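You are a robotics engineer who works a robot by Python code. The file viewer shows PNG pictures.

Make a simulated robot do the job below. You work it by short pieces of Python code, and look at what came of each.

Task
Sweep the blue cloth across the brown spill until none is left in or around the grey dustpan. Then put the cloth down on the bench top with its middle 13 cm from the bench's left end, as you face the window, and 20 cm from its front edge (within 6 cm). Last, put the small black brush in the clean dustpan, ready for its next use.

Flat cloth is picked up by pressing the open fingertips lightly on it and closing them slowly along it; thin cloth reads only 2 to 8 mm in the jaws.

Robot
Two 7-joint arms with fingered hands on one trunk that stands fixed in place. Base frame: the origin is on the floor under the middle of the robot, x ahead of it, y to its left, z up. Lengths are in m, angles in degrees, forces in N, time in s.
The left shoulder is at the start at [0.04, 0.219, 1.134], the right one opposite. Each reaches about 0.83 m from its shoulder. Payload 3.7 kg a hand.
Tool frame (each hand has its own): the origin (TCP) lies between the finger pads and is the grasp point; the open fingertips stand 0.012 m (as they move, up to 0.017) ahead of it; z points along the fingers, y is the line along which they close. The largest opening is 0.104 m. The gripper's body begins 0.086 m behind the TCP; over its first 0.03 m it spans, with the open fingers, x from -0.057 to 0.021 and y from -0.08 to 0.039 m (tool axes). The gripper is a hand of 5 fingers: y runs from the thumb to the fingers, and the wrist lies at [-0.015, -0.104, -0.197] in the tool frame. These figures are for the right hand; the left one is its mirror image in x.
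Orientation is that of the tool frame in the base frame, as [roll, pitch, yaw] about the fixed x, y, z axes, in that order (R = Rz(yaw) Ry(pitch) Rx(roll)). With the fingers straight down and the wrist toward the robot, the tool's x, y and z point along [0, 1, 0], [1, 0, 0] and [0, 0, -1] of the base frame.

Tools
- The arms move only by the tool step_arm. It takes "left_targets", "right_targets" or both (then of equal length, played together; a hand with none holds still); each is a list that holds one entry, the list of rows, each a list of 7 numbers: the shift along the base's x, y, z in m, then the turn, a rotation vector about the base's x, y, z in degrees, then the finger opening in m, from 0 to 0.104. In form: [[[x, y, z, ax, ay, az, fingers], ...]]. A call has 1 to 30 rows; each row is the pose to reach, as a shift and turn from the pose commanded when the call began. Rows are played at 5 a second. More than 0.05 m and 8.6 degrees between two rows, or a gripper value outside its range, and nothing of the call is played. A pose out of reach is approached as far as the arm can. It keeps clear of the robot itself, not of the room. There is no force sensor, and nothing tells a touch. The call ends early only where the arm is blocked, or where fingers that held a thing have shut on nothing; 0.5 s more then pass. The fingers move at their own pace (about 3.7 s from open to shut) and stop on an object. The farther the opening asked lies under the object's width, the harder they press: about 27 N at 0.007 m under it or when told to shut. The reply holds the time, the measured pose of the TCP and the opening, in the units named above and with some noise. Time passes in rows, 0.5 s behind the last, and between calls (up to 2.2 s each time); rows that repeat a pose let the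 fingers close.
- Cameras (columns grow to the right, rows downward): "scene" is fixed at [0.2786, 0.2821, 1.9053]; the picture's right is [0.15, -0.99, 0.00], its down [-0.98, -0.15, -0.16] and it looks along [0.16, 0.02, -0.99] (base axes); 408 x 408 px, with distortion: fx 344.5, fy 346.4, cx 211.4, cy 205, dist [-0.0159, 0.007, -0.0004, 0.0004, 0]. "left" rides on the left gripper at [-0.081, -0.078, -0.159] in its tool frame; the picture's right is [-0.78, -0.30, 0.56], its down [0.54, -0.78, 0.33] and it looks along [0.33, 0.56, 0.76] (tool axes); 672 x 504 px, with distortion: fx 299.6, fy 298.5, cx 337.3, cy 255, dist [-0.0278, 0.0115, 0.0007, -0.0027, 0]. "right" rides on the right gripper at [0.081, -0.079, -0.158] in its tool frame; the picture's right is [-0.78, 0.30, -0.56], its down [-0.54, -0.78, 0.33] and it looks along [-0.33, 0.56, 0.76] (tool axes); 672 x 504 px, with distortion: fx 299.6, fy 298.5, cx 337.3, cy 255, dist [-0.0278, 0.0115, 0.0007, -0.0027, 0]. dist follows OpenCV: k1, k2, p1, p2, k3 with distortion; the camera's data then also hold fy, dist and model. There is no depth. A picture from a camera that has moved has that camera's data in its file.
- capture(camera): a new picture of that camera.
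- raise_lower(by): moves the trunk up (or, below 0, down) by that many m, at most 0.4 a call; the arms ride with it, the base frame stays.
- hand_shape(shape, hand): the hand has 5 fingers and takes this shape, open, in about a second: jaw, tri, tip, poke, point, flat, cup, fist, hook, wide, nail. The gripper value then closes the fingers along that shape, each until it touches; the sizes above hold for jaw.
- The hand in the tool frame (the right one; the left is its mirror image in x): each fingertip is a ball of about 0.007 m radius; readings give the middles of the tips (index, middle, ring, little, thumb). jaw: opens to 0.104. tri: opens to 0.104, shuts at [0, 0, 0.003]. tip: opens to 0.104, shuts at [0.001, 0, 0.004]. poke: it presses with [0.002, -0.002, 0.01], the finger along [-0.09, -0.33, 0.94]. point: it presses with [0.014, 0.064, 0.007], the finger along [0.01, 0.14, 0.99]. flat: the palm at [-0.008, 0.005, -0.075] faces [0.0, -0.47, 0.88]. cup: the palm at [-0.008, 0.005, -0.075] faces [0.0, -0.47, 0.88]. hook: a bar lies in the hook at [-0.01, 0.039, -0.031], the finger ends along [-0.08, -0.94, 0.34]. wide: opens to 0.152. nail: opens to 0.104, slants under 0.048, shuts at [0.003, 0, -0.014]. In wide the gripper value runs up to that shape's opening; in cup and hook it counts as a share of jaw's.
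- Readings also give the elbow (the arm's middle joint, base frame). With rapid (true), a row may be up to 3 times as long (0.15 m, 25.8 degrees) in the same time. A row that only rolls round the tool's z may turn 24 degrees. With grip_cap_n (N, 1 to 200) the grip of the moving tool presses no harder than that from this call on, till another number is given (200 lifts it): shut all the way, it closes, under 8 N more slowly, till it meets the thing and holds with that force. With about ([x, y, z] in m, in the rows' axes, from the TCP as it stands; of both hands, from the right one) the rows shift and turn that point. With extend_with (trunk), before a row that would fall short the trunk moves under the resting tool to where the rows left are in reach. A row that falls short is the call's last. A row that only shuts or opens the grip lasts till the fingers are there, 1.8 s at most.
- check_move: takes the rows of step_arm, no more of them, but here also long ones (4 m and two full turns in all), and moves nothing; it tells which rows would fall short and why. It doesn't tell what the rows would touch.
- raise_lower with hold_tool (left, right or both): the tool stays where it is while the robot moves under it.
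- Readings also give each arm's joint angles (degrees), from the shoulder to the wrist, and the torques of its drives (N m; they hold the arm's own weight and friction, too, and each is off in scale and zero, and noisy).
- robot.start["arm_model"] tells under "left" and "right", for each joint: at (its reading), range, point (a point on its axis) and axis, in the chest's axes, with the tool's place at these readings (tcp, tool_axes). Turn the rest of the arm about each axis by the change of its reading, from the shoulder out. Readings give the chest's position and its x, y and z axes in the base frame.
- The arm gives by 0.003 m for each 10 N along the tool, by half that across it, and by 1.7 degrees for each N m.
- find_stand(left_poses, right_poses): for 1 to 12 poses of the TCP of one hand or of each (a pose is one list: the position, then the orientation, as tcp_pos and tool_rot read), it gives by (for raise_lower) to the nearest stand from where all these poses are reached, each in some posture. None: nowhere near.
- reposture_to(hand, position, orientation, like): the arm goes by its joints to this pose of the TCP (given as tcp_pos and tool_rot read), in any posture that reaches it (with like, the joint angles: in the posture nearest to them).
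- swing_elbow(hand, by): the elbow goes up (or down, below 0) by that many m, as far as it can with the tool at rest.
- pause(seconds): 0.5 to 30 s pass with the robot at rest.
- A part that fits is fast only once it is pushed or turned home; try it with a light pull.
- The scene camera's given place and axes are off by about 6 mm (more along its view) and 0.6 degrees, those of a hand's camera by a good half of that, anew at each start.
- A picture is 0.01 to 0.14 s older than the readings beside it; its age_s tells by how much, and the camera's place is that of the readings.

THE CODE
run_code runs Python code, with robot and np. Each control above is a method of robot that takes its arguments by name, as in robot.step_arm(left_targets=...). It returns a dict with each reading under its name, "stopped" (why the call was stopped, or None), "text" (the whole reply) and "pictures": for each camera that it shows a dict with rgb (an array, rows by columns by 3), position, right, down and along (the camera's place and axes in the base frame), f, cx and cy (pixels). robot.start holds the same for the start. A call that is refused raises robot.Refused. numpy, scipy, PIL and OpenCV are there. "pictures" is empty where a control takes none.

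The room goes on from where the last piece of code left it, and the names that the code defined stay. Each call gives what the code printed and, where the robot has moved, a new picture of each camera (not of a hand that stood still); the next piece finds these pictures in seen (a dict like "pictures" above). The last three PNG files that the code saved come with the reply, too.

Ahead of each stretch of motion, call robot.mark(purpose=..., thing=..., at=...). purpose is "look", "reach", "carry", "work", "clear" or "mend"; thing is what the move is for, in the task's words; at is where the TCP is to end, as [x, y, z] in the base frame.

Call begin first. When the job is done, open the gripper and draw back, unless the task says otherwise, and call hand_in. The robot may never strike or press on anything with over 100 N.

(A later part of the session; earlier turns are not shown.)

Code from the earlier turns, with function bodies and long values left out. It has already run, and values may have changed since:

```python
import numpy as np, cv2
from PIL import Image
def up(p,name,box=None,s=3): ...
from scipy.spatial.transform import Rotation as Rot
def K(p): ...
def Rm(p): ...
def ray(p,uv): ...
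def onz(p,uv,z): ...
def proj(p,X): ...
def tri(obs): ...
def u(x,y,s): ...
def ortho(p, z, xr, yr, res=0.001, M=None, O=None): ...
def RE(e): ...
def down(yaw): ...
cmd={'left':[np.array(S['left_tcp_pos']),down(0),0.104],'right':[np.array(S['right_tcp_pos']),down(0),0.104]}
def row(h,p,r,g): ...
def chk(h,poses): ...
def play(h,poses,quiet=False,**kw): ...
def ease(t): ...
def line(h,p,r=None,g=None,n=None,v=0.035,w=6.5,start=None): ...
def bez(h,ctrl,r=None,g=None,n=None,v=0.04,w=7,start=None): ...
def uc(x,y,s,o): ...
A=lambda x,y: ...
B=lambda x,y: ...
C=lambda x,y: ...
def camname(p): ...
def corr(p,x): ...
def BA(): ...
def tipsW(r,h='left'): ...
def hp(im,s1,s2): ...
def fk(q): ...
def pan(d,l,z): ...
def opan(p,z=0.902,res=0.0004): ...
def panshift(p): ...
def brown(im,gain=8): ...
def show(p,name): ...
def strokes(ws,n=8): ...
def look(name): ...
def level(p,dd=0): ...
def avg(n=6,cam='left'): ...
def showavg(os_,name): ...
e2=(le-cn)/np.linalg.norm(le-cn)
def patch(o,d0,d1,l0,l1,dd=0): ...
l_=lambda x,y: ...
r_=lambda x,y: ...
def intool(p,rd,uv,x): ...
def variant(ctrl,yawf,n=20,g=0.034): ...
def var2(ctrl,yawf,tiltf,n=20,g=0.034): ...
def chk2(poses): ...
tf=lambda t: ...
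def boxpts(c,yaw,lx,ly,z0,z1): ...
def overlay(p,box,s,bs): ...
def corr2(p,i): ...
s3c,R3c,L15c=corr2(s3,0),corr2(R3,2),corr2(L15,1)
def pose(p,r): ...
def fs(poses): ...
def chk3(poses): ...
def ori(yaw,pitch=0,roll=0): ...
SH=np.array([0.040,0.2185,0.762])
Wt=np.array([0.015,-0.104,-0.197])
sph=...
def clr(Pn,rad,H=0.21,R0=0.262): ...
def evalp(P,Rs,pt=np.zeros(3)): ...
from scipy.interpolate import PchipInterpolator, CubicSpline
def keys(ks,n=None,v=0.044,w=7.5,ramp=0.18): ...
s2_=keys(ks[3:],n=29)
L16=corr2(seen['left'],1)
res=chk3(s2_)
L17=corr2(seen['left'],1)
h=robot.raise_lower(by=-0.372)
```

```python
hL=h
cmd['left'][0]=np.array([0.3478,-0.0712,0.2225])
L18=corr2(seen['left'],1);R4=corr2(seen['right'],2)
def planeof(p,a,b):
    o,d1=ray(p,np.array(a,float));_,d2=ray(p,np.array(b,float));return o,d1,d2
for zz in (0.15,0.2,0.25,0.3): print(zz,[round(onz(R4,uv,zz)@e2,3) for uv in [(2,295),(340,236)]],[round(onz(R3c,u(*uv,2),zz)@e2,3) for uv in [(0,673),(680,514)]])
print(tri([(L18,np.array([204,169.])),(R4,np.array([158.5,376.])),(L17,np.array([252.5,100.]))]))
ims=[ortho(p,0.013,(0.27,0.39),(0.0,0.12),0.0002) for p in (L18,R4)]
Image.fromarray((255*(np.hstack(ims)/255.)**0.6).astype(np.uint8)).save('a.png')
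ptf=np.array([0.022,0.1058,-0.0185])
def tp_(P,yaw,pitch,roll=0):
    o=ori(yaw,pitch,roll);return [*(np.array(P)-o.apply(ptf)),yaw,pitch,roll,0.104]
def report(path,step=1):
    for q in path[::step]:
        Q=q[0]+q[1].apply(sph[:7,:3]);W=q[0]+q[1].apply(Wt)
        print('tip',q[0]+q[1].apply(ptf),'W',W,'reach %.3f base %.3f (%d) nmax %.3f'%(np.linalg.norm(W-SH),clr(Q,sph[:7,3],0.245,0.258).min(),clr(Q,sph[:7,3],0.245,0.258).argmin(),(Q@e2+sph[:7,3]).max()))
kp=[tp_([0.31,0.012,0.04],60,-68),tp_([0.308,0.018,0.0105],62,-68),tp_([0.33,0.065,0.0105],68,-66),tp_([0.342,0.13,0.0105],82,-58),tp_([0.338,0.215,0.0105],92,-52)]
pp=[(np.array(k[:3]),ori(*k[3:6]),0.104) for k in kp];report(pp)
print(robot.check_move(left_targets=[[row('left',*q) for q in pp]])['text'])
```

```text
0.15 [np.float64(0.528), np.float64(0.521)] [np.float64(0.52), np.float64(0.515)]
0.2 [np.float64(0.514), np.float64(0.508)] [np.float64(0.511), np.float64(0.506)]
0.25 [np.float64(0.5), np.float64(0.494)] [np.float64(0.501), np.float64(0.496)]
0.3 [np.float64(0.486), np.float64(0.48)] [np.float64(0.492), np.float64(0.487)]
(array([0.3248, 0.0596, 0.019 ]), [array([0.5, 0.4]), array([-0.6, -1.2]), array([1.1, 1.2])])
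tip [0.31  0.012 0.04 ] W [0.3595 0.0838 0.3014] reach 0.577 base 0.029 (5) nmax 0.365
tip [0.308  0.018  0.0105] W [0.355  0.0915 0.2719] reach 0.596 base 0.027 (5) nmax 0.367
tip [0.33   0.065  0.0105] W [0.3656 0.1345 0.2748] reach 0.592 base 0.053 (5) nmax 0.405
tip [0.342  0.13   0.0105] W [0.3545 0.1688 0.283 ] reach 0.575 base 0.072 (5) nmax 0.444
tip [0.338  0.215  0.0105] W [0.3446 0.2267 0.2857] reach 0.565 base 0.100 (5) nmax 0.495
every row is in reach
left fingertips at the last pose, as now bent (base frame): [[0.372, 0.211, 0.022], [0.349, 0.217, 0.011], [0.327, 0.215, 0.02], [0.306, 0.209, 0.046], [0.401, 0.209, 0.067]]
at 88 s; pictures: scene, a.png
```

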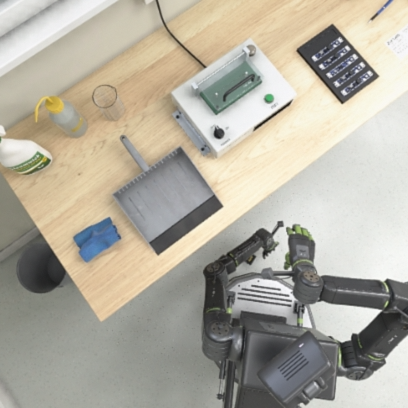

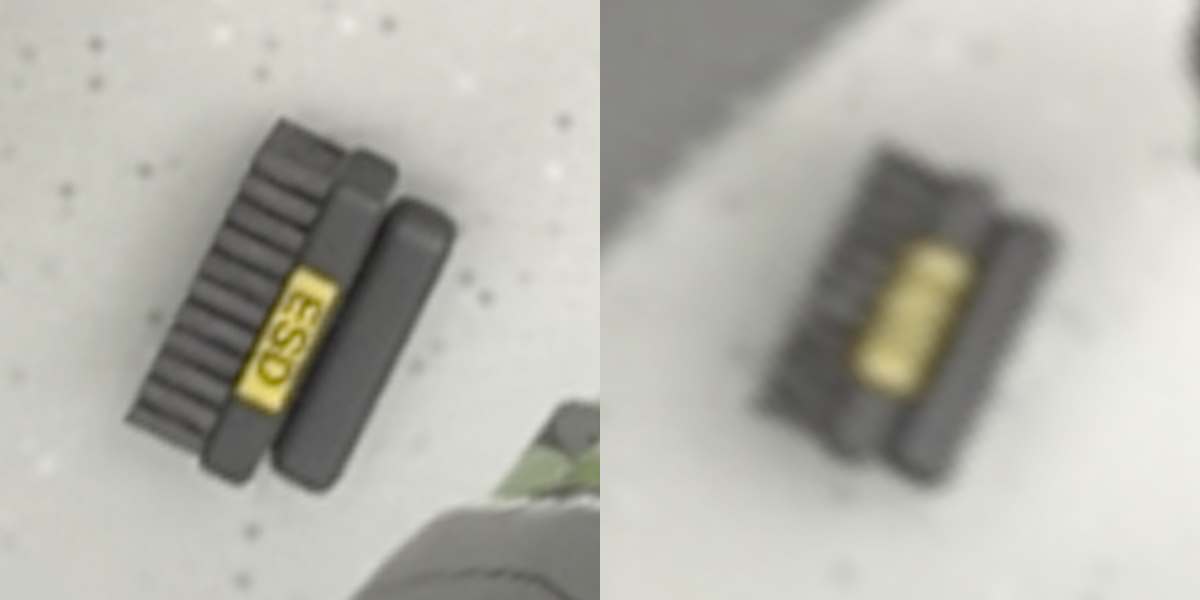

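```python
def shelfclr(Q,rad):
    a_=0.495-Q@e2;z_=np.maximum(Q[...,2]-0.245,0.17-Q[...,2])
    return np.where((a_>0)&(z_>0),np.hypot(a_,z_),np.maximum(a_,z_))-rad
def evalp(P,Rs,pt=np.zeros(3)):
    tcp=P-Rs@pt;W=tcp+Rs@Wt;reach=np.linalg.norm(W-SH,axis=-1)
    Q=tcp[:,None]+np.einsum('nij,kj->nki',Rs,sph[:,:3]);c=np.minimum(clr(Q,sph[:,3],.245,.258),shelfclr(Q,sph[:,3])).min(1)
    for f in(0.08,0.16): c=np.minimum(c,clr(W+(SH-W)*f,0.045,.245,.258))
    return reach,c
yl=(-30,-15,0,15,30)
gr=np.array([(y,0,r_) for y in yl for r_ in range(-20,11,2)]);Rs=np.array([ori(*g).as_matrix() for g in gr])
for P in [(0.36,0.2),(0.35,0.23),(0.35,0.26),(0.33,0.24),(0.33,0.27),(0.33,0.30),(0.31,0.27),(0.31,0.30)]:
    re,c=evalp(np.array([*P,0.013]),Rs);s=[]
    for y in yl:
        cc=np.where((re<0.605)&(gr[:,0]==y),c,-1);j=cc.argmax();s.append((y,int(gr[j,2]),round(float(cc[j]),3)))
    print(P,s)
def ori2(yaw,pitch,lean): return down(yaw)*Rot.from_euler('y',lean,degrees=True)*Rot.from_euler('x',-pitch,degrees=True)
def pushpose(P,yaw,pitch,lean):
    o=ori2(yaw,pitch,lean);return (np.array(P)-o.apply(ptf),o,0.104)
PK=np.array([[0.306,0.019,0.0105,62,-67,0],[0.329,0.065,0.0105,66,-65,0],[0.345,0.13,0.0098,80,-58,-7],[0.343,0.19,0.009,89,-54,-13],[0.335,0.25,0.0085,94,-52,-17]])
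pp=[pushpose(k[:3],*k[3:]) for k in PK];report(pp)
for q in pp: print((q[0]+q[1].apply(hL['left_fingertips']))[:3,2])
print(robot.check_move(left_targets=[[row('left',*q) for q in pp]])['text'])
```

```text
(0.36, 0.2) [(-30, 0, 0.012), (-15, -8, 0.025), (0, -14, 0.033), (15, -20, 0.03), (30, -20, 0.003)]
(0.35, 0.23) [(-30, -2, 0.028), (-15, -8, 0.034), (0, -14, 0.041), (15, -20, 0.043), (30, -20, 0.017)]
(0.35, 0.26) [(-30, 4, 0.032), (-15, -2, 0.037), (0, -8, 0.047), (15, -16, 0.056), (30, -20, 0.037)]
(0.33, 0.24) [(-30, -6, 0.032), (-15, -12, 0.035), (0, -18, 0.039), (15, -20, 0.037), (30, -20, 0.013)]
(0.33, 0.27) [(-30, 0, 0.031), (-15, -6, 0.04), (0, -12, 0.046), (15, -20, 0.056), (30, -20, 0.035)]
(0.33, 0.3) [(-30, 8, 0.034), (-15, 2, 0.037), (0, -2, 0.042), (15, -2, 0.051), (30, -20, 0.054)]
(0.31, 0.27) [(-30, -4, 0.032), (-15, -10, 0.037), (0, -18, 0.046), (15, -20, 0.041), (30, -20, 0.026)]
(0.31, 0.3) [(-30, 4, 0.036), (-15, -2, 0.037), (0, -10, 0.045), (15, -16, 0.055), (30, -20, 0.047)]
tip [0.306  0.019  0.0105] W [0.3508 0.0884 0.2734] reach 0.594 base 0.024 (5) nmax 0.362
tip [0.329  0.065  0.0105] W [0.3651 0.1289 0.2761] reach 0.591 base 0.051 (5) nmax 0.401
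tip [0.345  0.13   0.0098] W [0.3261 0.1741 0.2811] reach 0.561 base 0.062 (5) nmax 0.426
tip [0.343 0.19  0.009] W [0.2884 0.212  0.2782] reach 0.544 base 0.053 (2) nmax 0.443
tip [0.335  0.25   0.0085] W [0.2606 0.2563 0.2737] reach 0.537 base 0.059 (2) nmax 0.463
[0.0232 0.0105 0.0191]
[0.0231 0.0105 0.0191]
[0.026  0.0112 0.0171]
[0.0282 0.0115 0.015 ]
[0.0295 0.0117 0.0135]
every row is in reach
left fingertips at the last pose, as now bent (base frame): [[0.365, 0.247, 0.03], [0.346, 0.252, 0.012], [0.322, 0.249, 0.014], [0.294, 0.243, 0.032], [0.378, 0.245, 0.081]]
at 88 s; pictures: scene
```

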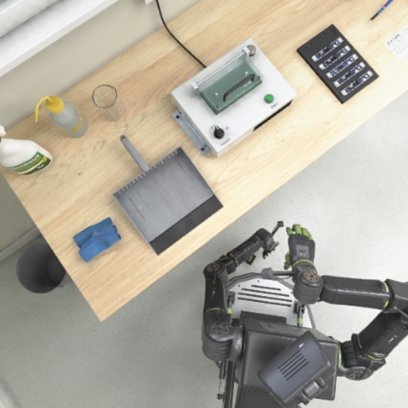

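```python
robot.mark(purpose='mend',thing='small black brush',at=list(map(float,pp[-1][0])))
ap=bez('left',[pp[0][0]+[0.0,-0.01,0.06],pp[0][0]],pp[0][1],0.104,n=9)
def pushrows(PK,n):
    t=np.r_[0,np.cumsum(np.linalg.norm(np.diff(PK[:,:3],axis=0),axis=1))];f=PchipInterpolator(t,PK)
    x=(np.arange(n)+.5)/n;vel=np.minimum(1,np.minimum(x,1-x)/0.2);s=np.cumsum(vel)/vel.sum()
    return [pushpose(k[:3],*k[3:]) for k in f(s*t[-1])]
mid=np.array([0.339,0.095,0.010,72,-62,-3])
r=play('left',ap+pushrows(np.array([PK[0],PK[1],mid]),11));print(tipsW(r))
```

```text
t 93.1 cmd [0.3353 0.0268 0.0958] tcp [0.3355, 0.0268, 0.0961] [-118.0, 3.0, 162.1] w 0.0
  tips [[-0.0116, 0.0932, -0.0214], [0.0109, 0.1058, -0.0185], [0.0334, 0.0986, -0.0235], [0.0547, 0.0751, -0.0355], [-0.0412, 0.0566, -0.0469]]
  q [23.9, 13.3, -65.7, 45.3, 70.1, -43.4, 85.7] tau [9.04, 0.46, 2.01, 5.45, 0.15, -0.03, -0.07] chest [0.0007, 0.0005, 0.7628]
[[0.3694 0.0817 0.0246]
 [0.3496 0.0916 0.0109]
 [0.3282 0.0996 0.0184]
 [0.3065 0.1062 0.0437]
 [0.3969 0.0784 0.0703]]
at 93 s; pictures: scene, left
```

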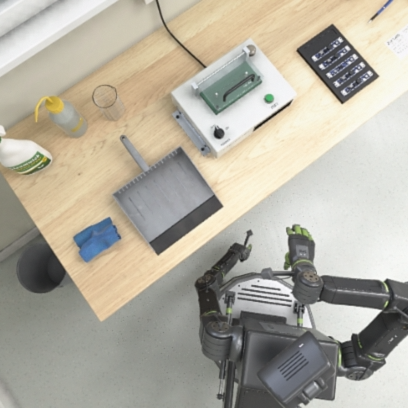

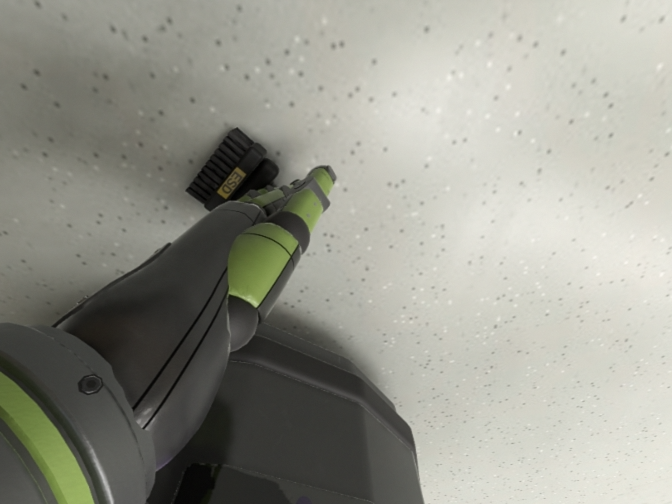

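```python
def floorview(p,c,name,rd=None,z=0.015,half=0.07):
    res=0.0002;im=ortho(p,z,(c[0]-half,c[0]+half),(c[1]-half,c[1]+half),res);im=(255*(im/255.)**0.6).astype(np.uint8).copy()
    if rd is not None:
        for t in tipsW(rd): cv2.circle(im,(int((c[1]+half-t[1])/res),int((c[0]+half-t[0])/res)),35,(255,0,0),1)
    Image.fromarray(im).save(name)
L19=corr2(seen['left'],1);lab=onz(L19,(232,183),0.022);print(lab);floorview(L19,(0.345,0.11),'a.png',r)
off=(lab-mid[:3])@np.array([-np.sin(np.radians(72)),np.cos(np.radians(72)),0]);print('off',off)
if abs(off)<0.007:
    r=play('left',pushrows(np.array([mid,[0.346,0.135,0.009,80,-58,-7],[0.345,0.19,0.008,89,-54,-13],[0.339,0.245,0.0075,94,-52,-17]]),15));print(tipsW(r))
    floorview(corr2(robot.capture(camera='left')['pictures']['left'],1),(0.335,0.265),'b.png',r)
```

```text
[0.3471 0.1253 0.022 ]
off 0.0016800574396246726
t 96.4 cmd [0.3446 0.1655 0.0828] tcp [0.3452, 0.1648, 0.0819] [-128.0, 16.9, -176.1] w 0.0
  tips [[-0.0116, 0.0932, -0.0214], [0.0109, 0.1058, -0.0185], [0.0334, 0.0986, -0.0235], [0.0547, 0.0751, -0.0355], [-0.0412, 0.0566, -0.0469]]
  q [8.6, 29.5, -56.8, 63.0, 35.4, -24.7, 124.6] tau [5.85, 3.55, 2.11, 5.36, -0.11, 0.56, -0.11] chest [0.0003, 0.0014, 0.7629]
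[[0.3687 0.2408 0.0276]
 [0.3502 0.245  0.0099]
 [0.3263 0.2429 0.0117]
 [0.2988 0.236  0.0303]
 [0.3842 0.2394 0.0788]]
at 96 s; pictures: scene, left, a.png, b.png
```

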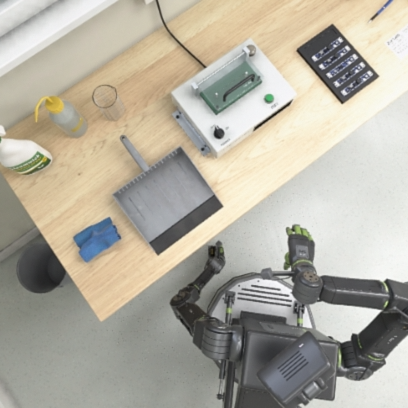

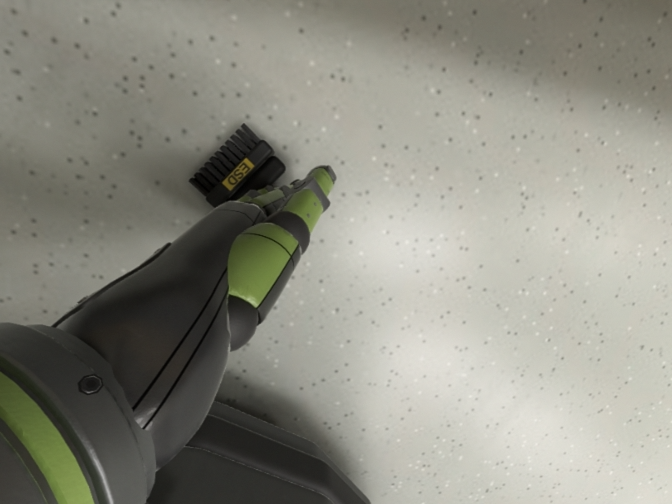

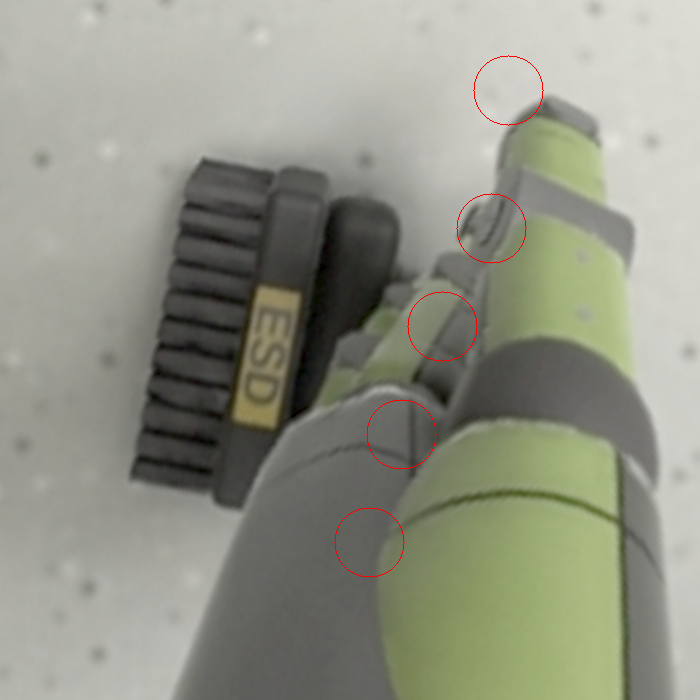

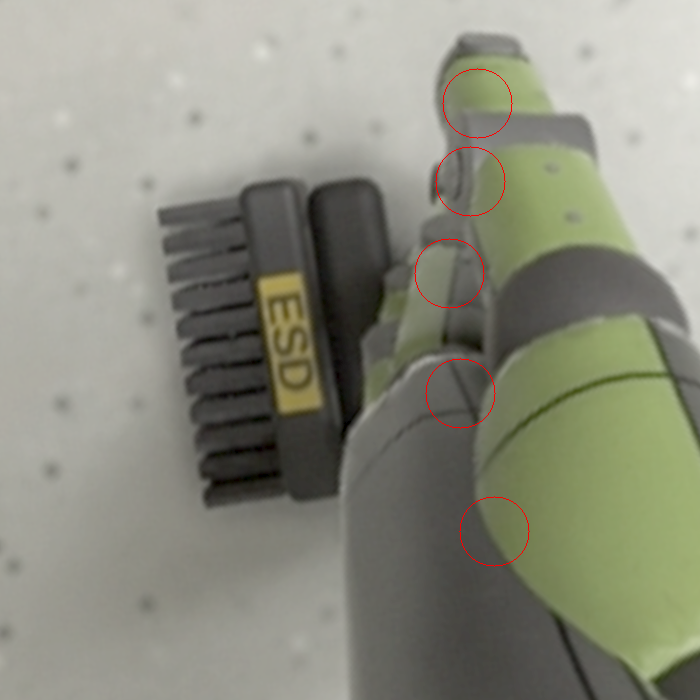

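```python
L20=corr2(seen['left'],1)
def clearance(path):
    for q in path:
        re,c=evalp(q[0],q[1].as_matrix()[None]);print(q[0],'reach',re.round(3),'clear',c.round(3),'tip',q[0]+q[1].apply(ptf))
p0=cmd['left'][0]
path=bez('left',[p0+[0,-0.005,0.045],[0.338,0.24,0.125],[0.336,0.275,0.075]],ori(10,0,-12),n=18,w=8)
clearance(path);res=chk3(path+[(np.array([0.336,0.275,0.013]),ori(10,0,-12),0.08)]);print(res)
if res.startswith('every') and min(evalp(q[0],q[1].as_matrix()[None])[1][0] for q in path)>0.018:
    robot.mark(purpose='mend',thing='small black brush',at=[0.336,0.275,0.013])
    r=play('left',path)
    h=robot.hand_shape(shape='jaw',hand='left');print(h['left_tcp_pos'],h['left_fingertips'],h['left_gripper_width'])
```

```text
[0.3446 0.1654 0.084 ] reach [0.538] clear [0.041] tip [0.3401 0.2455 0.0093]
[0.3445 0.1653 0.0876] reach [0.534] clear [0.047] tip [0.3434 0.2469 0.0145]
[0.3444 0.166  0.0932] reach [0.528] clear [0.055] tip [0.3485 0.2498 0.0227]
[0.3441 0.1687 0.1001] reach [0.52] clear [0.062] tip [0.3551 0.2549 0.0333]
[0.3436 0.1745 0.1068] reach [0.513] clear [0.066] tip [0.3628 0.2628 0.0447]
[0.3428 0.1832 0.1116] reach [0.507] clear [0.063] tip [0.3713 0.2729 0.0553]
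[0.342  0.1938 0.1142] reach [0.503] clear [0.057] tip [0.3803 0.2837 0.0646]
[0.341  0.2052 0.1145] reach [0.502] clear [0.05] tip [0.3895 0.2941 0.0724]
[0.3401 0.2169 0.113 ] reach [0.502] clear [0.044] tip [0.3985 0.3032 0.0788]
[0.3392 0.2282 0.1098] reach [0.504] clear [0.038] tip [0.4069 0.3105 0.0839]
[0.3384 0.2389 0.1054] reach [0.508] clear [0.03] tip [0.4143 0.3159 0.0875]
[0.3377 0.2484 0.1002] reach [0.513] clear [0.024] tip [0.4207 0.3194 0.0898]
[0.3372 0.2566 0.0944] reach [0.518] clear [0.019] tip [0.4258 0.3211 0.0908]
[0.3367 0.2633 0.0886] reach [0.524] clear [0.015] tip [0.4297 0.3213 0.0909]
[0.3364 0.2685 0.0833] reach [0.53] clear [0.014] tip [0.4325 0.3207 0.0903]
[0.3362 0.2721 0.0789] reach [0.534] clear [0.013] tip [0.4344 0.3196 0.0895]
[0.336  0.2743 0.076 ] reach [0.537] clear [0.013] tip [0.4354 0.3187 0.0888]
[0.336 0.275 0.075] reach [0.538] clear [0.013] tip [0.4358 0.3184 0.0885]
every row is in reach
at 96 s; pictures: scene
```

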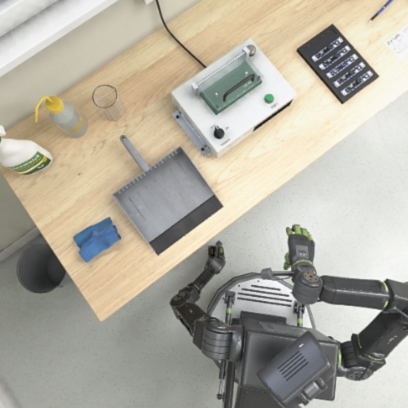

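```python
path=bez('left',[p0+[0,-0.005,0.04],[0.332,0.235,0.105],[0.329,0.266,0.054]],ori(10,0,-12),n=18,w=8)
clearance(path[::2]);res=chk3(path+[(np.array([0.336,0.275,0.013]),ori(10,0,-12),0.08)]);print(res)
if res.startswith('every') and min(evalp(q[0],q[1].as_matrix()[None])[1][0] for q in path)>0.018:
    robot.mark(purpose='mend',thing='small black brush',at=[0.336,0.275,0.013])
    r=play('left',path)
    h=robot.hand_shape(shape='jaw',hand='left');print(h['left_tcp_pos'],h['left_fingertips'],h['left_gripper_width'])
    L21=corr2(robot.capture(camera='left')['pictures']['left'],1);floorview(L21,(0.335,0.265),'b.png',h)
```

```text
[0.3446 0.1654 0.084 ] reach [0.538] clear [0.041] tip [0.3401 0.2454 0.0092]
[0.3442 0.1661 0.0926] reach [0.528] clear [0.055] tip [0.3483 0.2499 0.0221]
[0.3422 0.1764 0.103 ] reach [0.516] clear [0.065] tip [0.3614 0.2647 0.0409]
[0.339  0.1957 0.1039] reach [0.511] clear [0.057] tip [0.3773 0.2857 0.0544]
[0.3357 0.2165 0.0974] reach [0.514] clear [0.048] tip [0.3941 0.3027 0.0633]
[0.3329 0.2353 0.0865] reach [0.523] clear [0.04] tip [0.4087 0.3124 0.0685]
[0.3308 0.2504 0.0738] reach [0.534] clear [0.034] tip [0.4194 0.3148 0.0702]
[0.3296 0.2604 0.0622] reach [0.546] clear [0.033] tip [0.4257 0.3127 0.0693]
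[0.3291 0.2654 0.055 ] reach [0.553] clear [0.035] tip [0.4285 0.3098 0.0678]
every row is in reach
t 100.5 cmd [0.329 0.266 0.054] tcp [0.3299, 0.2678, 0.0539] [179.6, 12.1, 100.2] w 0.0
  tips [[-0.0116, 0.0932, -0.0214], [0.0109, 0.1058, -0.0185], [0.0334, 0.0986, -0.0235], [0.0547, 0.0751, -0.0355], [-0.0412, 0.0566, -0.0469]]
  q [-0.7, 28.9, -44.2, 56.6, -47.9, -10.9, 112.7] tau [4.65, 3.86, 2.07, 4.71, -0.16, -0.01, -0.08] chest [0.0001, 0.0015, 0.7628]
[0.3302, 0.2675, 0.054] [[-0.0061, 0.0604, 0.0021], [0.0107, 0.063, 0.0034], [0.0285, 0.0671, -0.0018], [0.0454, 0.0602, -0.0209], [-0.009, -0.0513, 0.0046]] 0.0968
at 102 s; pictures: scene, left, b.png
```

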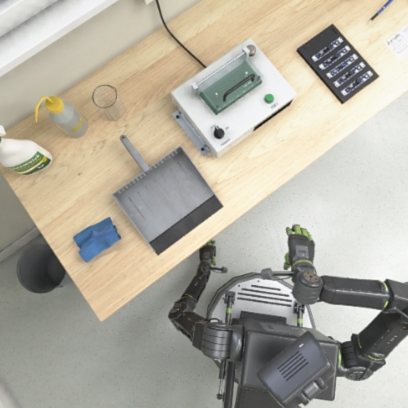

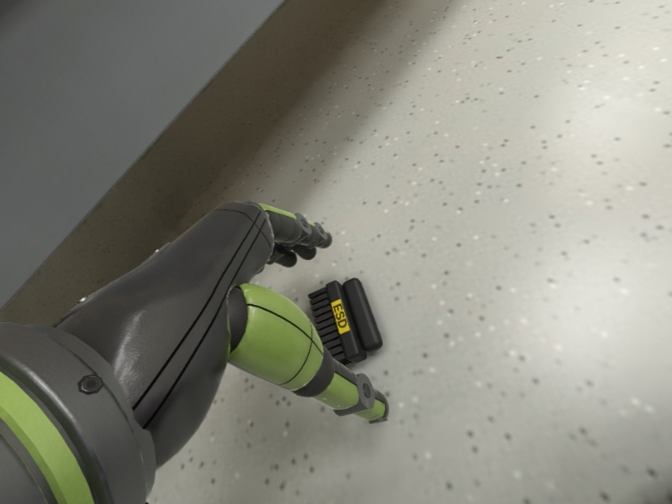

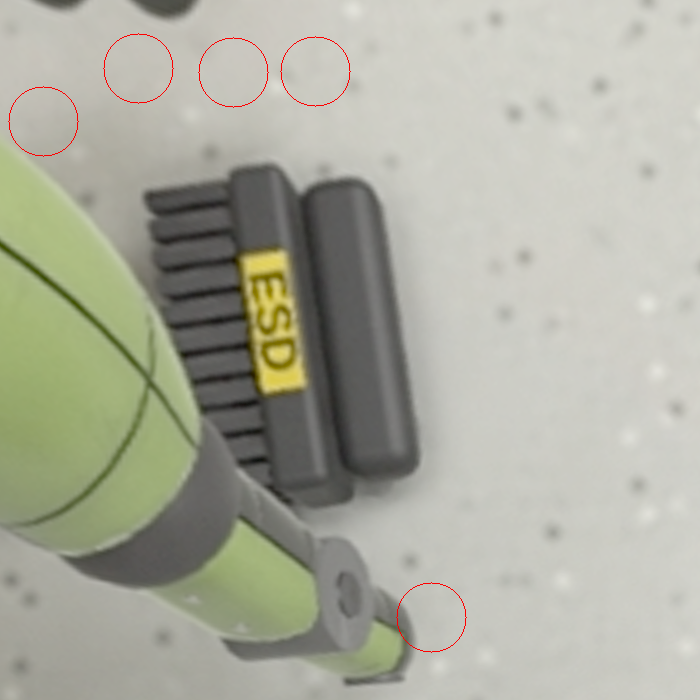

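```python
def fv2w(px,py,c=(0.335,0.265),half=0.07,z=0.015): return np.array([c[0]+half-py*.0002,c[1]+half-px*.0002,z])
cr=[fv2w(*q) for q in [(240,255),(283,249),(305,389),(263,394)]]
cr0=[fv2w(*q) for q in [(258,277),(301,272),(322,409),(280,415)]]
for a_,b_ in zip(cr,cr0): print(tri([(L21,proj(L21,a_)[0]),(L20,proj(L20,b_)[0])]),onz(L21,proj(L21,a_)[0],0.022))
def lying(c,yaw,tilt=0,zc=0.011):
    out=[];Rz=Rot.from_euler('z',yaw,degrees=True)*Rot.from_euler('x',tilt,degrees=True)
    for lx,th,h0,h1 in [(.057,.018,0.005,0.022),(.061,.022,-.005,.005),(.056,.013,-.022,-.008)]:
        out.append(np.array([Rz.apply([i*lx/2,hh,j*th/2]) for hh in(h0,h1) for i,j in[(-1,-1),(1,-1),(1,1),(-1,1)]])+[c[0],c[1],zc])
    return out
bs=lying((0.337,0.277),8.7)
Image.fromarray(overlay(L21,(290,265,400,375),9,bs)).save('a.png');Image.fromarray(overlay(L20,(180,110,300,220),8,bs)).save('b.png')
```

```text
(array([0.3502, 0.2827, 0.0243]), [array([ 0.8, -0.6]), array([-1. , -0.6])]) [0.3509 0.2843 0.022 ]
(array([0.3512, 0.2744, 0.0246]), [array([ 0.8, -0.6]), array([-0.9, -0.6])]) [0.3521 0.276  0.022 ]
(array([0.3247, 0.2704, 0.0239]), [array([ 0.9, -0.6]), array([-1. , -0.5])]) [0.325  0.2717 0.022 ]
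(array([0.3236, 0.2784, 0.0242]), [array([ 0.8, -0.5]), array([-0.9, -0.5])]) [0.324  0.2799 0.022 ]
at 102 s; pictures: a.png, b.png
```

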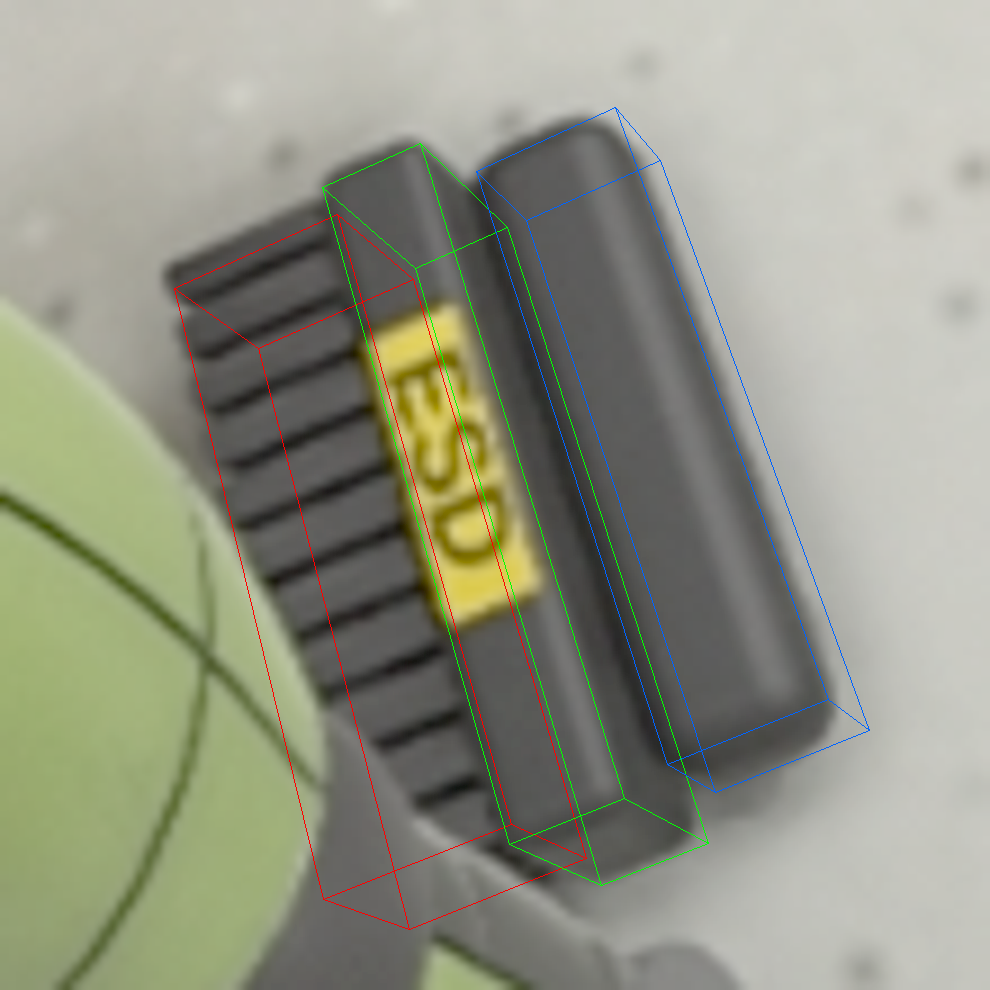

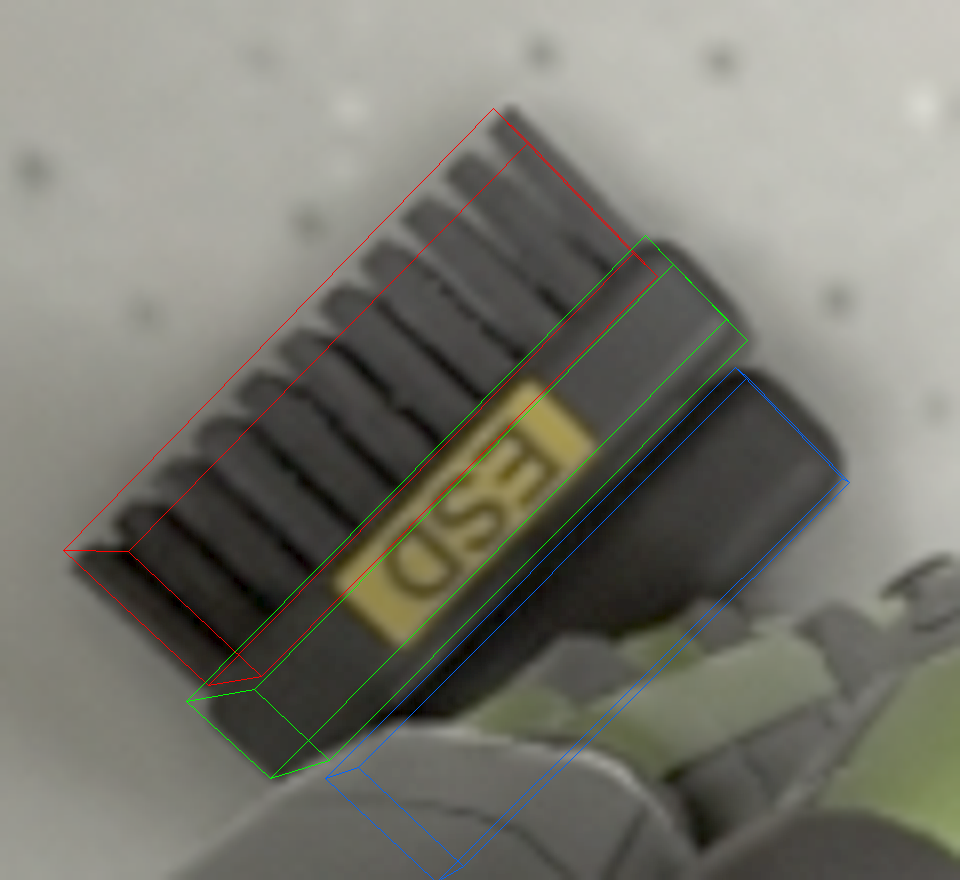

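```python
G2=np.array([0.336,0.2786,0.0145]);o2_=ori(8.7,0,-8)
print(evalp(G2,o2_.as_matrix()[None]))
r=play('left',bez('left',[[G2[0],G2[1],0.045],G2],o2_,0.078,n=6))
c=corr2(robot.capture(camera='left')['pictures']['left'],1);Image.fromarray(overlay(c,(250,200,450,430),4,[])).save('a.png');print(tipsW(r))
if np.linalg.norm(np.array(r['left_tcp_pos'])-[0.337,0.2802,0.0145])<0.003:
    r=play('left',[(G2,o2_,g) for g in (0.072,0.066,0.061,0.056,0.056)]);print(tipsW(r))
    L22=corr2(robot.capture(camera='left')['pictures']['left'],1);Image.fromarray(overlay(L22,(250,200,450,430),4,[])).save('b.png')
```

```text
(array([0.5914]), array([0.0482]))
t 103.3 cmd [0.336  0.2786 0.0145] tcp [0.3365, 0.2776, 0.0145] [179.7, 8.0, 98.6] w 0.0741
  tips [[-0.0058, 0.0431, 0.0039], [0.0109, 0.047, 0.0039], [0.0269, 0.0471, -0.0002], [0.0423, 0.0464, -0.0145], [0.0005, -0.0418, 0.0032]]
  q [1.2, 9.7, -3.6, 35.6, -72.8, 7.0, 92.9] tau [4.51, 2.95, 0.86, 5.52, 0.05, 0.05, -0.03] chest [0.0001, 0.0013, 0.7628]
[[0.3801 0.2779 0.0117]
 [0.3815 0.2948 0.0094]
 [0.3791 0.311  0.0112]
 [0.3757 0.328  0.0232]
 [0.2952 0.2714 0.011 ]]
t 105.2 cmd [0.336  0.2786 0.0145] tcp [0.3363, 0.2779, 0.0145] [179.7, 8.0, 98.6] w 0.0578
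  tips [[-0.0063, 0.0411, 0.0039], [0.0113, 0.0402, 0.0035], [0.0277, 0.0352, 0.0002], [0.0426, 0.0361, -0.0118], [0.0, -0.0332, 0.0032]]
  q [1.2, 9.7, -3.6, 35.6, -72.7, 6.9, 93.1] tau [5.43, 2.27, 1.06, 5.03, 0.07, 0.26, -0.12] chest [0.0002, 0.0013, 0.7628]
[[0.378  0.2774 0.0117]
 [0.3745 0.2945 0.0097]
 [0.367  0.3103 0.0106]
 [0.3654 0.3266 0.0204]
 [0.3036 0.2725 0.0112]]
at 105 s; pictures: scene, left, a.png, b.png
```

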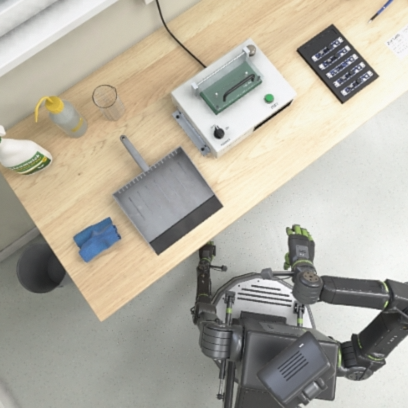

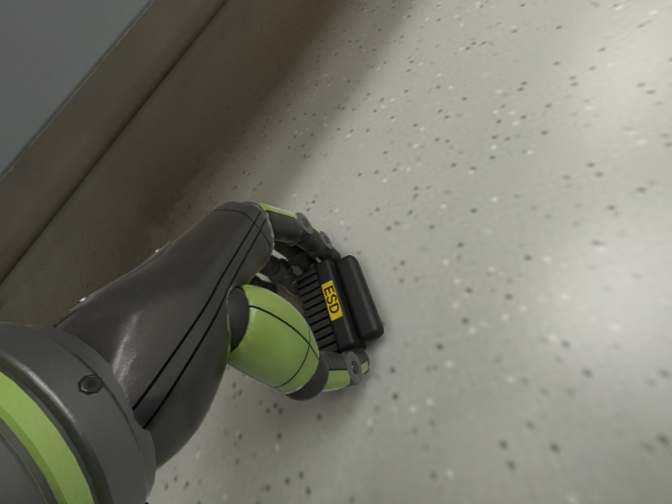

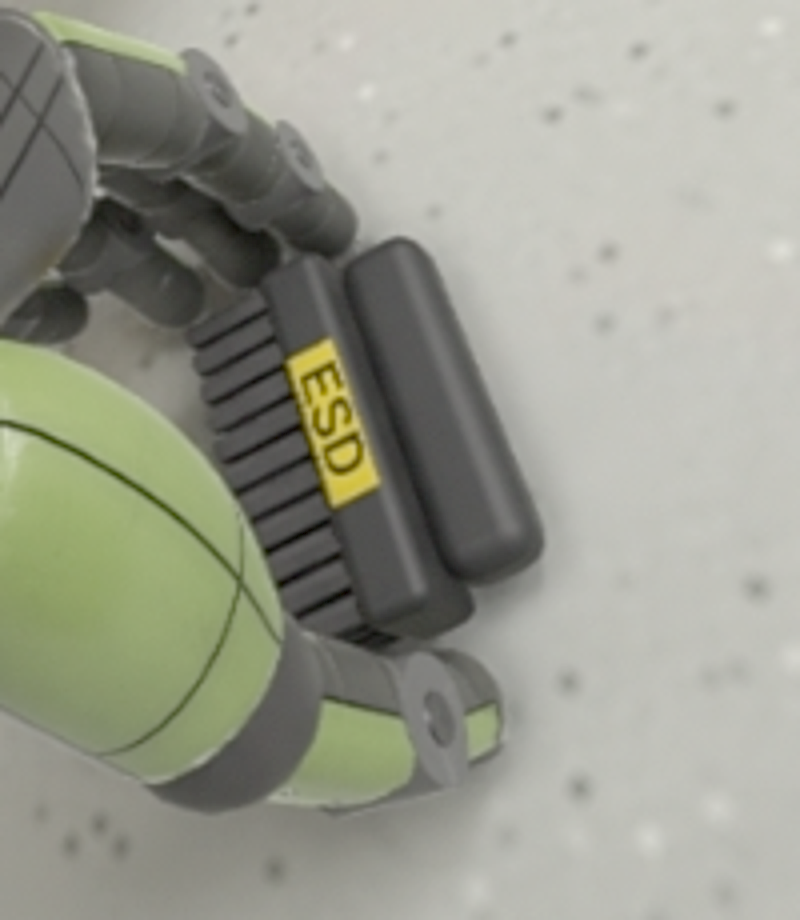

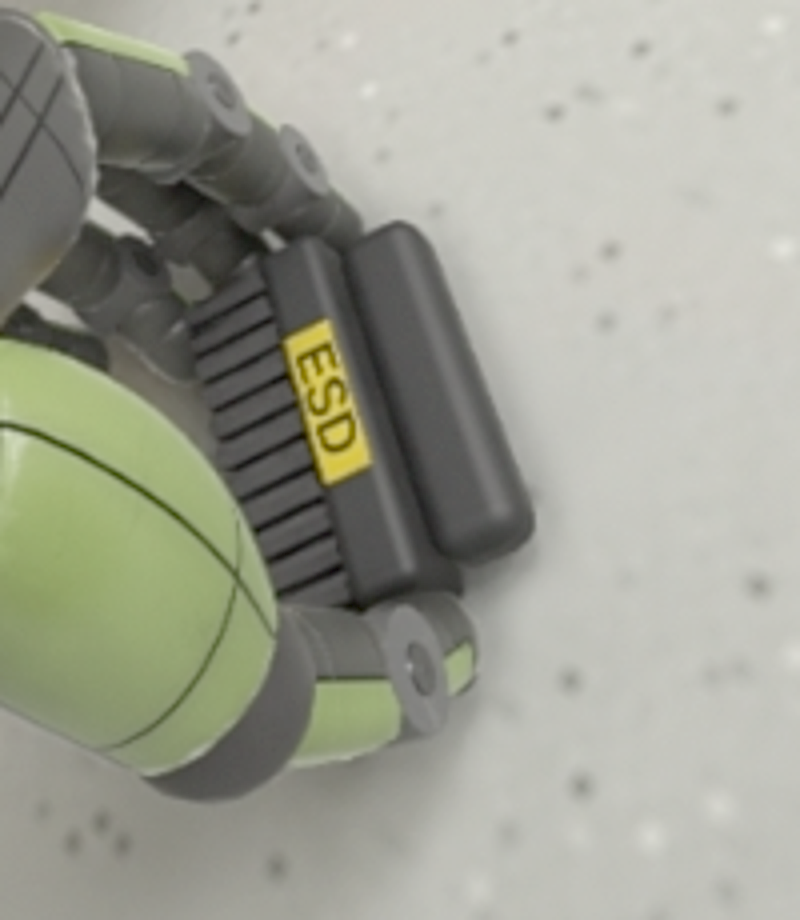

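```python
def cmpgrip(ref,name='a.png'):
    c=robot.capture(camera='left')['pictures']['left']
    def yel(p):
        im=np.asarray(p['rgb']).astype(float)[240:380,290:420];m=(im[...,0]>90)&(im[...,2]<0.35*im[...,0])&(im[...,0]>im[...,1])
        yy,xx=np.nonzero(m);return (round(xx.mean()+290,1),round(yy.mean()+240,1),int(m.sum())) if m.any() else None
    print('label',yel(ref),yel(c))
    Image.fromarray(np.hstack([overlay(ref,(260,220,410,400),4,[]),overlay(c,(260,220,410,400),4,[])])).save(name);return c
r=play('left',line('left',G2+[-0.002,-0.003,0.02],n=4));c1=cmpgrip(L22,'a.png')
h=robot.pause(seconds=2);print(h['left_gripper_width'],h['left_fingertips']);c2=cmpgrip(c1,'b.png')
```

```text
t 106.4 cmd [0.334  0.2756 0.0345] tcp [0.334, 0.2768, 0.0335] [179.8, 7.8, 98.8] w 0.0587
  tips [[-0.0075, 0.0407, 0.0047], [0.0113, 0.0402, 0.0035], [0.0277, 0.0352, 0.0002], [0.0426, 0.0361, -0.0118], [0.0, -0.0332, 0.0032]]
  q [2.5, 25.6, -45.1, 48.6, -54.9, -10.7, 115.8] tau [5.62, 4.1, 1.78, 4.83, -0.04, -0.14, -0.16] chest [-0.0017, 0.0006, 0.7625]
label (np.float64(331.2), np.float64(300.9), 290) (np.float64(331.3), np.float64(301.9), 262)
0.0587 [[-0.0075, 0.0407, 0.0047], [0.0113, 0.0402, 0.0035], [0.0277, 0.0352, 0.0002], [0.0426, 0.0361, -0.0118], [0.0, -0.0332, 0.0032]]
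label (np.float64(331.3), np.float64(301.9), 262) (np.float64(331.3), np.float64(301.8), 269)
at 108 s; pictures: scene, left, a.png, b.png
```

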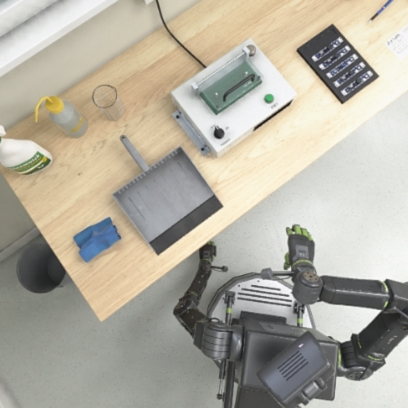

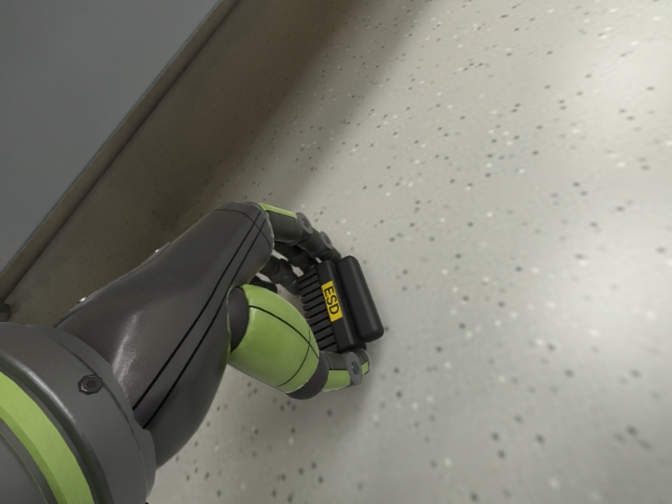

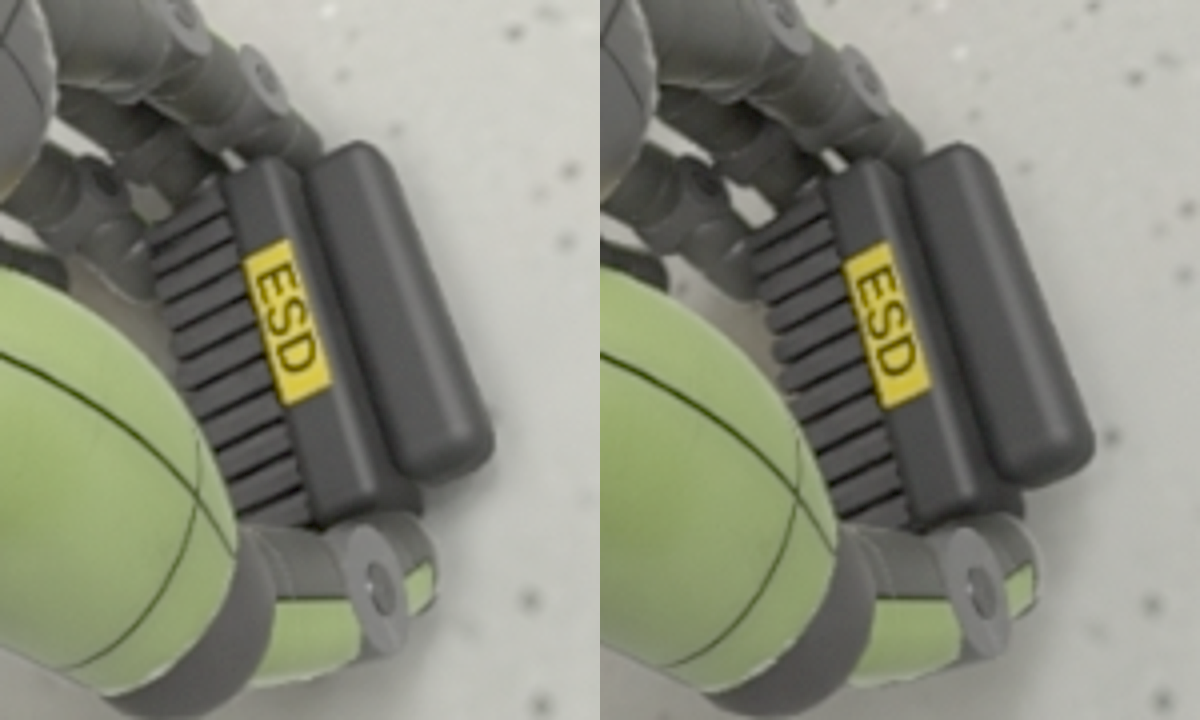

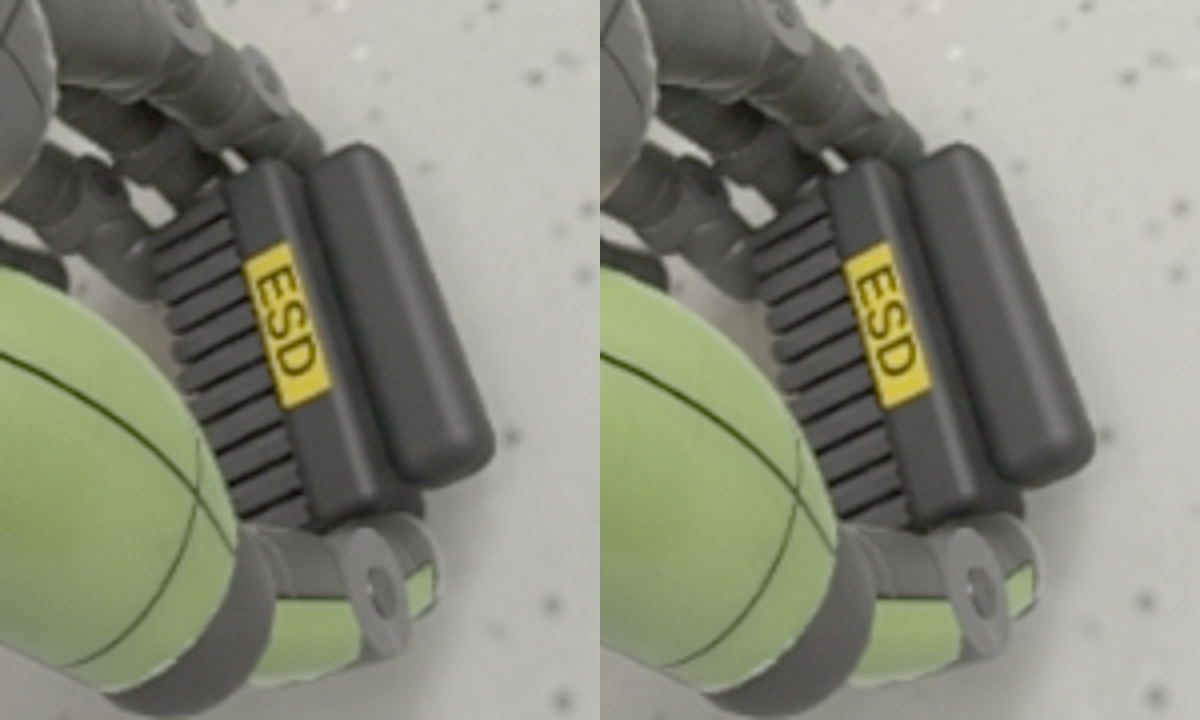

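```python
sph=np.vstack([sph[:8],[[0.044,0.048,-0.04,0.01],[0.028,0.052,-0.032,0.01],[0.011,0.056,-0.03,0.01],[-0.007,0.054,-0.03,0.01],[0.045,0.025,-0.075,0.014],[0.02,0.03,-0.07,0.014],[0.043,0.036,-0.012,0.008],[0,0.02,0.003,0.022]]])
p0=cmd['left'][0]
path=bez('left',[[0.31,0.26,0.06],[0.298,0.235,0.115]],ori(0,0,-13),n=7)
clearance(path);res=chk3(path);print(res)
q=path[-1];Q=q[0]+q[1].apply(sph[:,:3]);nm=(Q@e2+sph[:,3]).max();print('nmax',nm)
if res.startswith('every') and nm<0.47 and min(evalp(q[0],q[1].as_matrix()[None])[1][0] for q in path)>0.012:
    robot.mark(purpose='mend',thing='small black brush',at=[0.298,0.235,0.58])
    r=play('left',path);print(r['left_elbow'],np.array(r['left_elbow'])@e2);c3=cmpgrip(c1)
```

```text
[0.3307 0.2734 0.0382] reach [0.567] clear [0.041] tip [0.4319 0.3127 0.0533]
[0.3232 0.2676 0.0485] reach [0.556] clear [0.033] tip [0.4252 0.3049 0.0632]
[0.3147 0.2595 0.0636] reach [0.54] clear [0.023] tip [0.4178 0.294  0.0779]
[0.3075 0.2508 0.0812] reach [0.522] clear [0.019] tip [0.4116 0.2823 0.0949]
[0.3023 0.2429 0.0978] reach [0.506] clear [0.024] tip [0.4073 0.2715 0.1112]
[0.2991 0.2372 0.1102] reach [0.494] clear [0.032] tip [0.4047 0.2636 0.1233]
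[0.298 0.235 0.115] reach [0.489] clear [0.036] tip [0.4038 0.2606 0.1281]
every row is in reach
nmax 0.4573178563981586
t 110.3 cmd [0.298 0.235 0.115] tcp [0.2985, 0.2352, 0.1147] [179.8, 13.1, 89.8] w 0.0587
  tips [[-0.0075, 0.0407, 0.0047], [0.0113, 0.0402, 0.0035], [0.0277, 0.0352, 0.0002], [0.0426, 0.0361, -0.0118], [0.0, -0.0332, 0.0032]]
  q [0.7, 44.2, -61.1, 80.9, -33.1, -20.3, 106.1] tau [4.77, 5.57, 2.19, 5.07, -0.23, 0.15, -0.06] chest [-0.0011, 0.002, 0.7648]
[0.0521, 0.4283, 0.5244] 0.34086575051345575
label (np.float64(331.3), np.float64(301.9), 262) (np.float64(331.3), np.float64(301.7), 271)
at 110 s; pictures: scene, left, a.png
```

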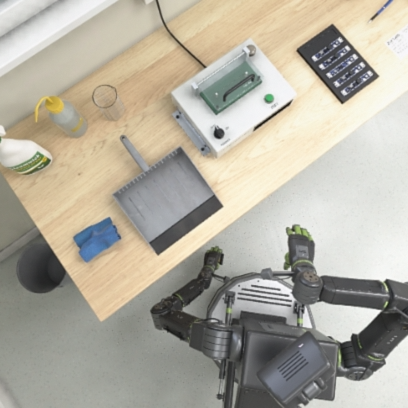

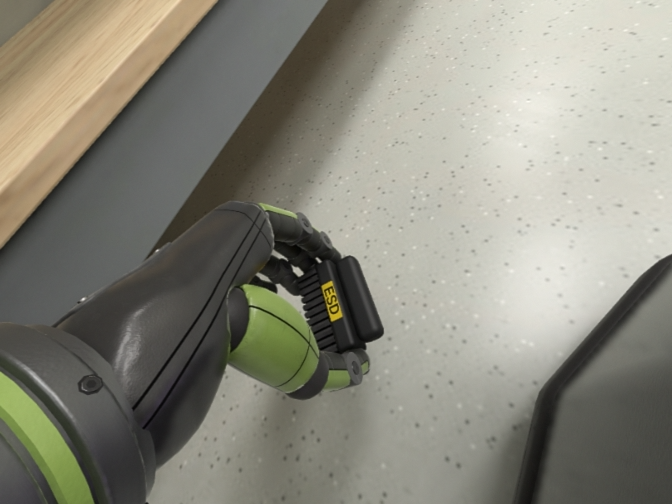

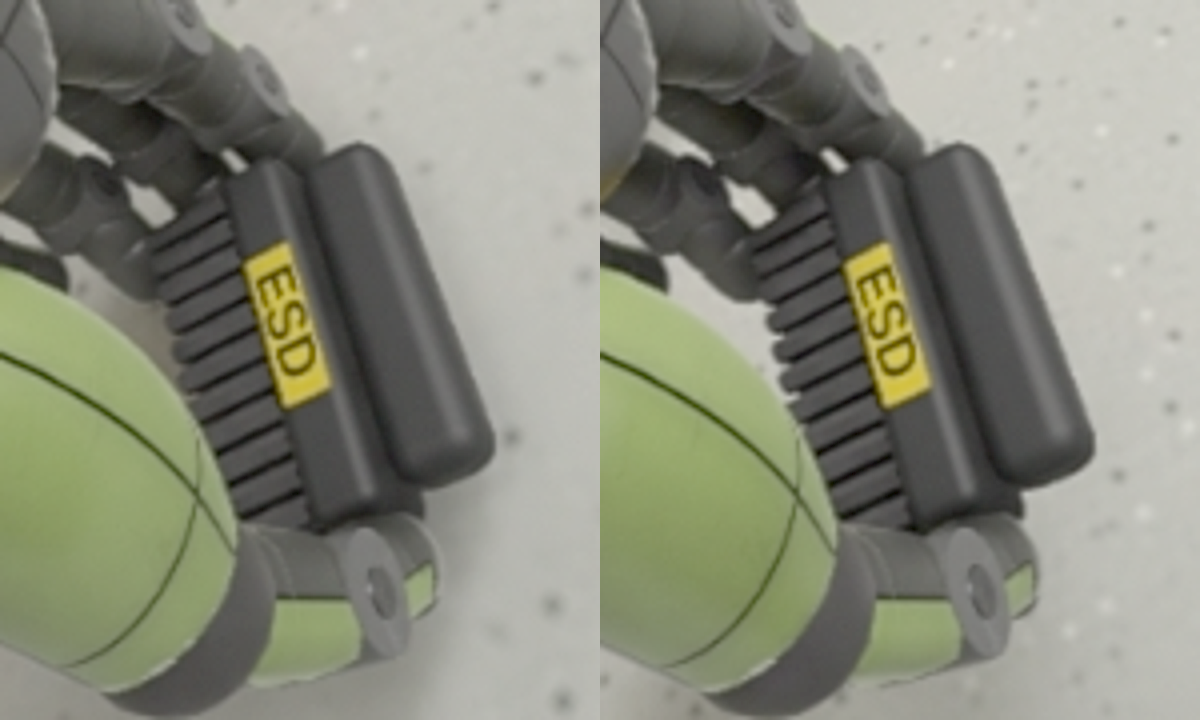

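```python
Lx=corr2(seen['left'],1)
ns=[round(onz(Lx,uv,zz)@e2,3) for zz in (0.22,0.23,0.24) for uv in [(2,190),(178,2)]];print(ns)
print([round(onz(Lx,uv,zz)@e2,3) for zz in (0.1,0.13,0.16) for uv in [(152,248),(326,2)]],[round(onz(L21,uv,zz)@e2,3) for zz in (0.1,0.13,0.16) for uv in [(2,306),(283,2)]])
```

```text
[np.float64(0.626), np.float64(0.624), np.float64(0.578), np.float64(0.577), np.float64(0.531), np.float64(0.529)]
[np.float64(0.622), np.float64(0.618), np.float64(0.57), np.float64(0.566), np.float64(0.517), np.float64(0.515)] [np.float64(0.695), np.float64(0.686), np.float64(0.609), np.float64(0.603), np.float64(0.523), np.float64(0.519)]
at 110 s; pictures: none, as the robot has not moved
```

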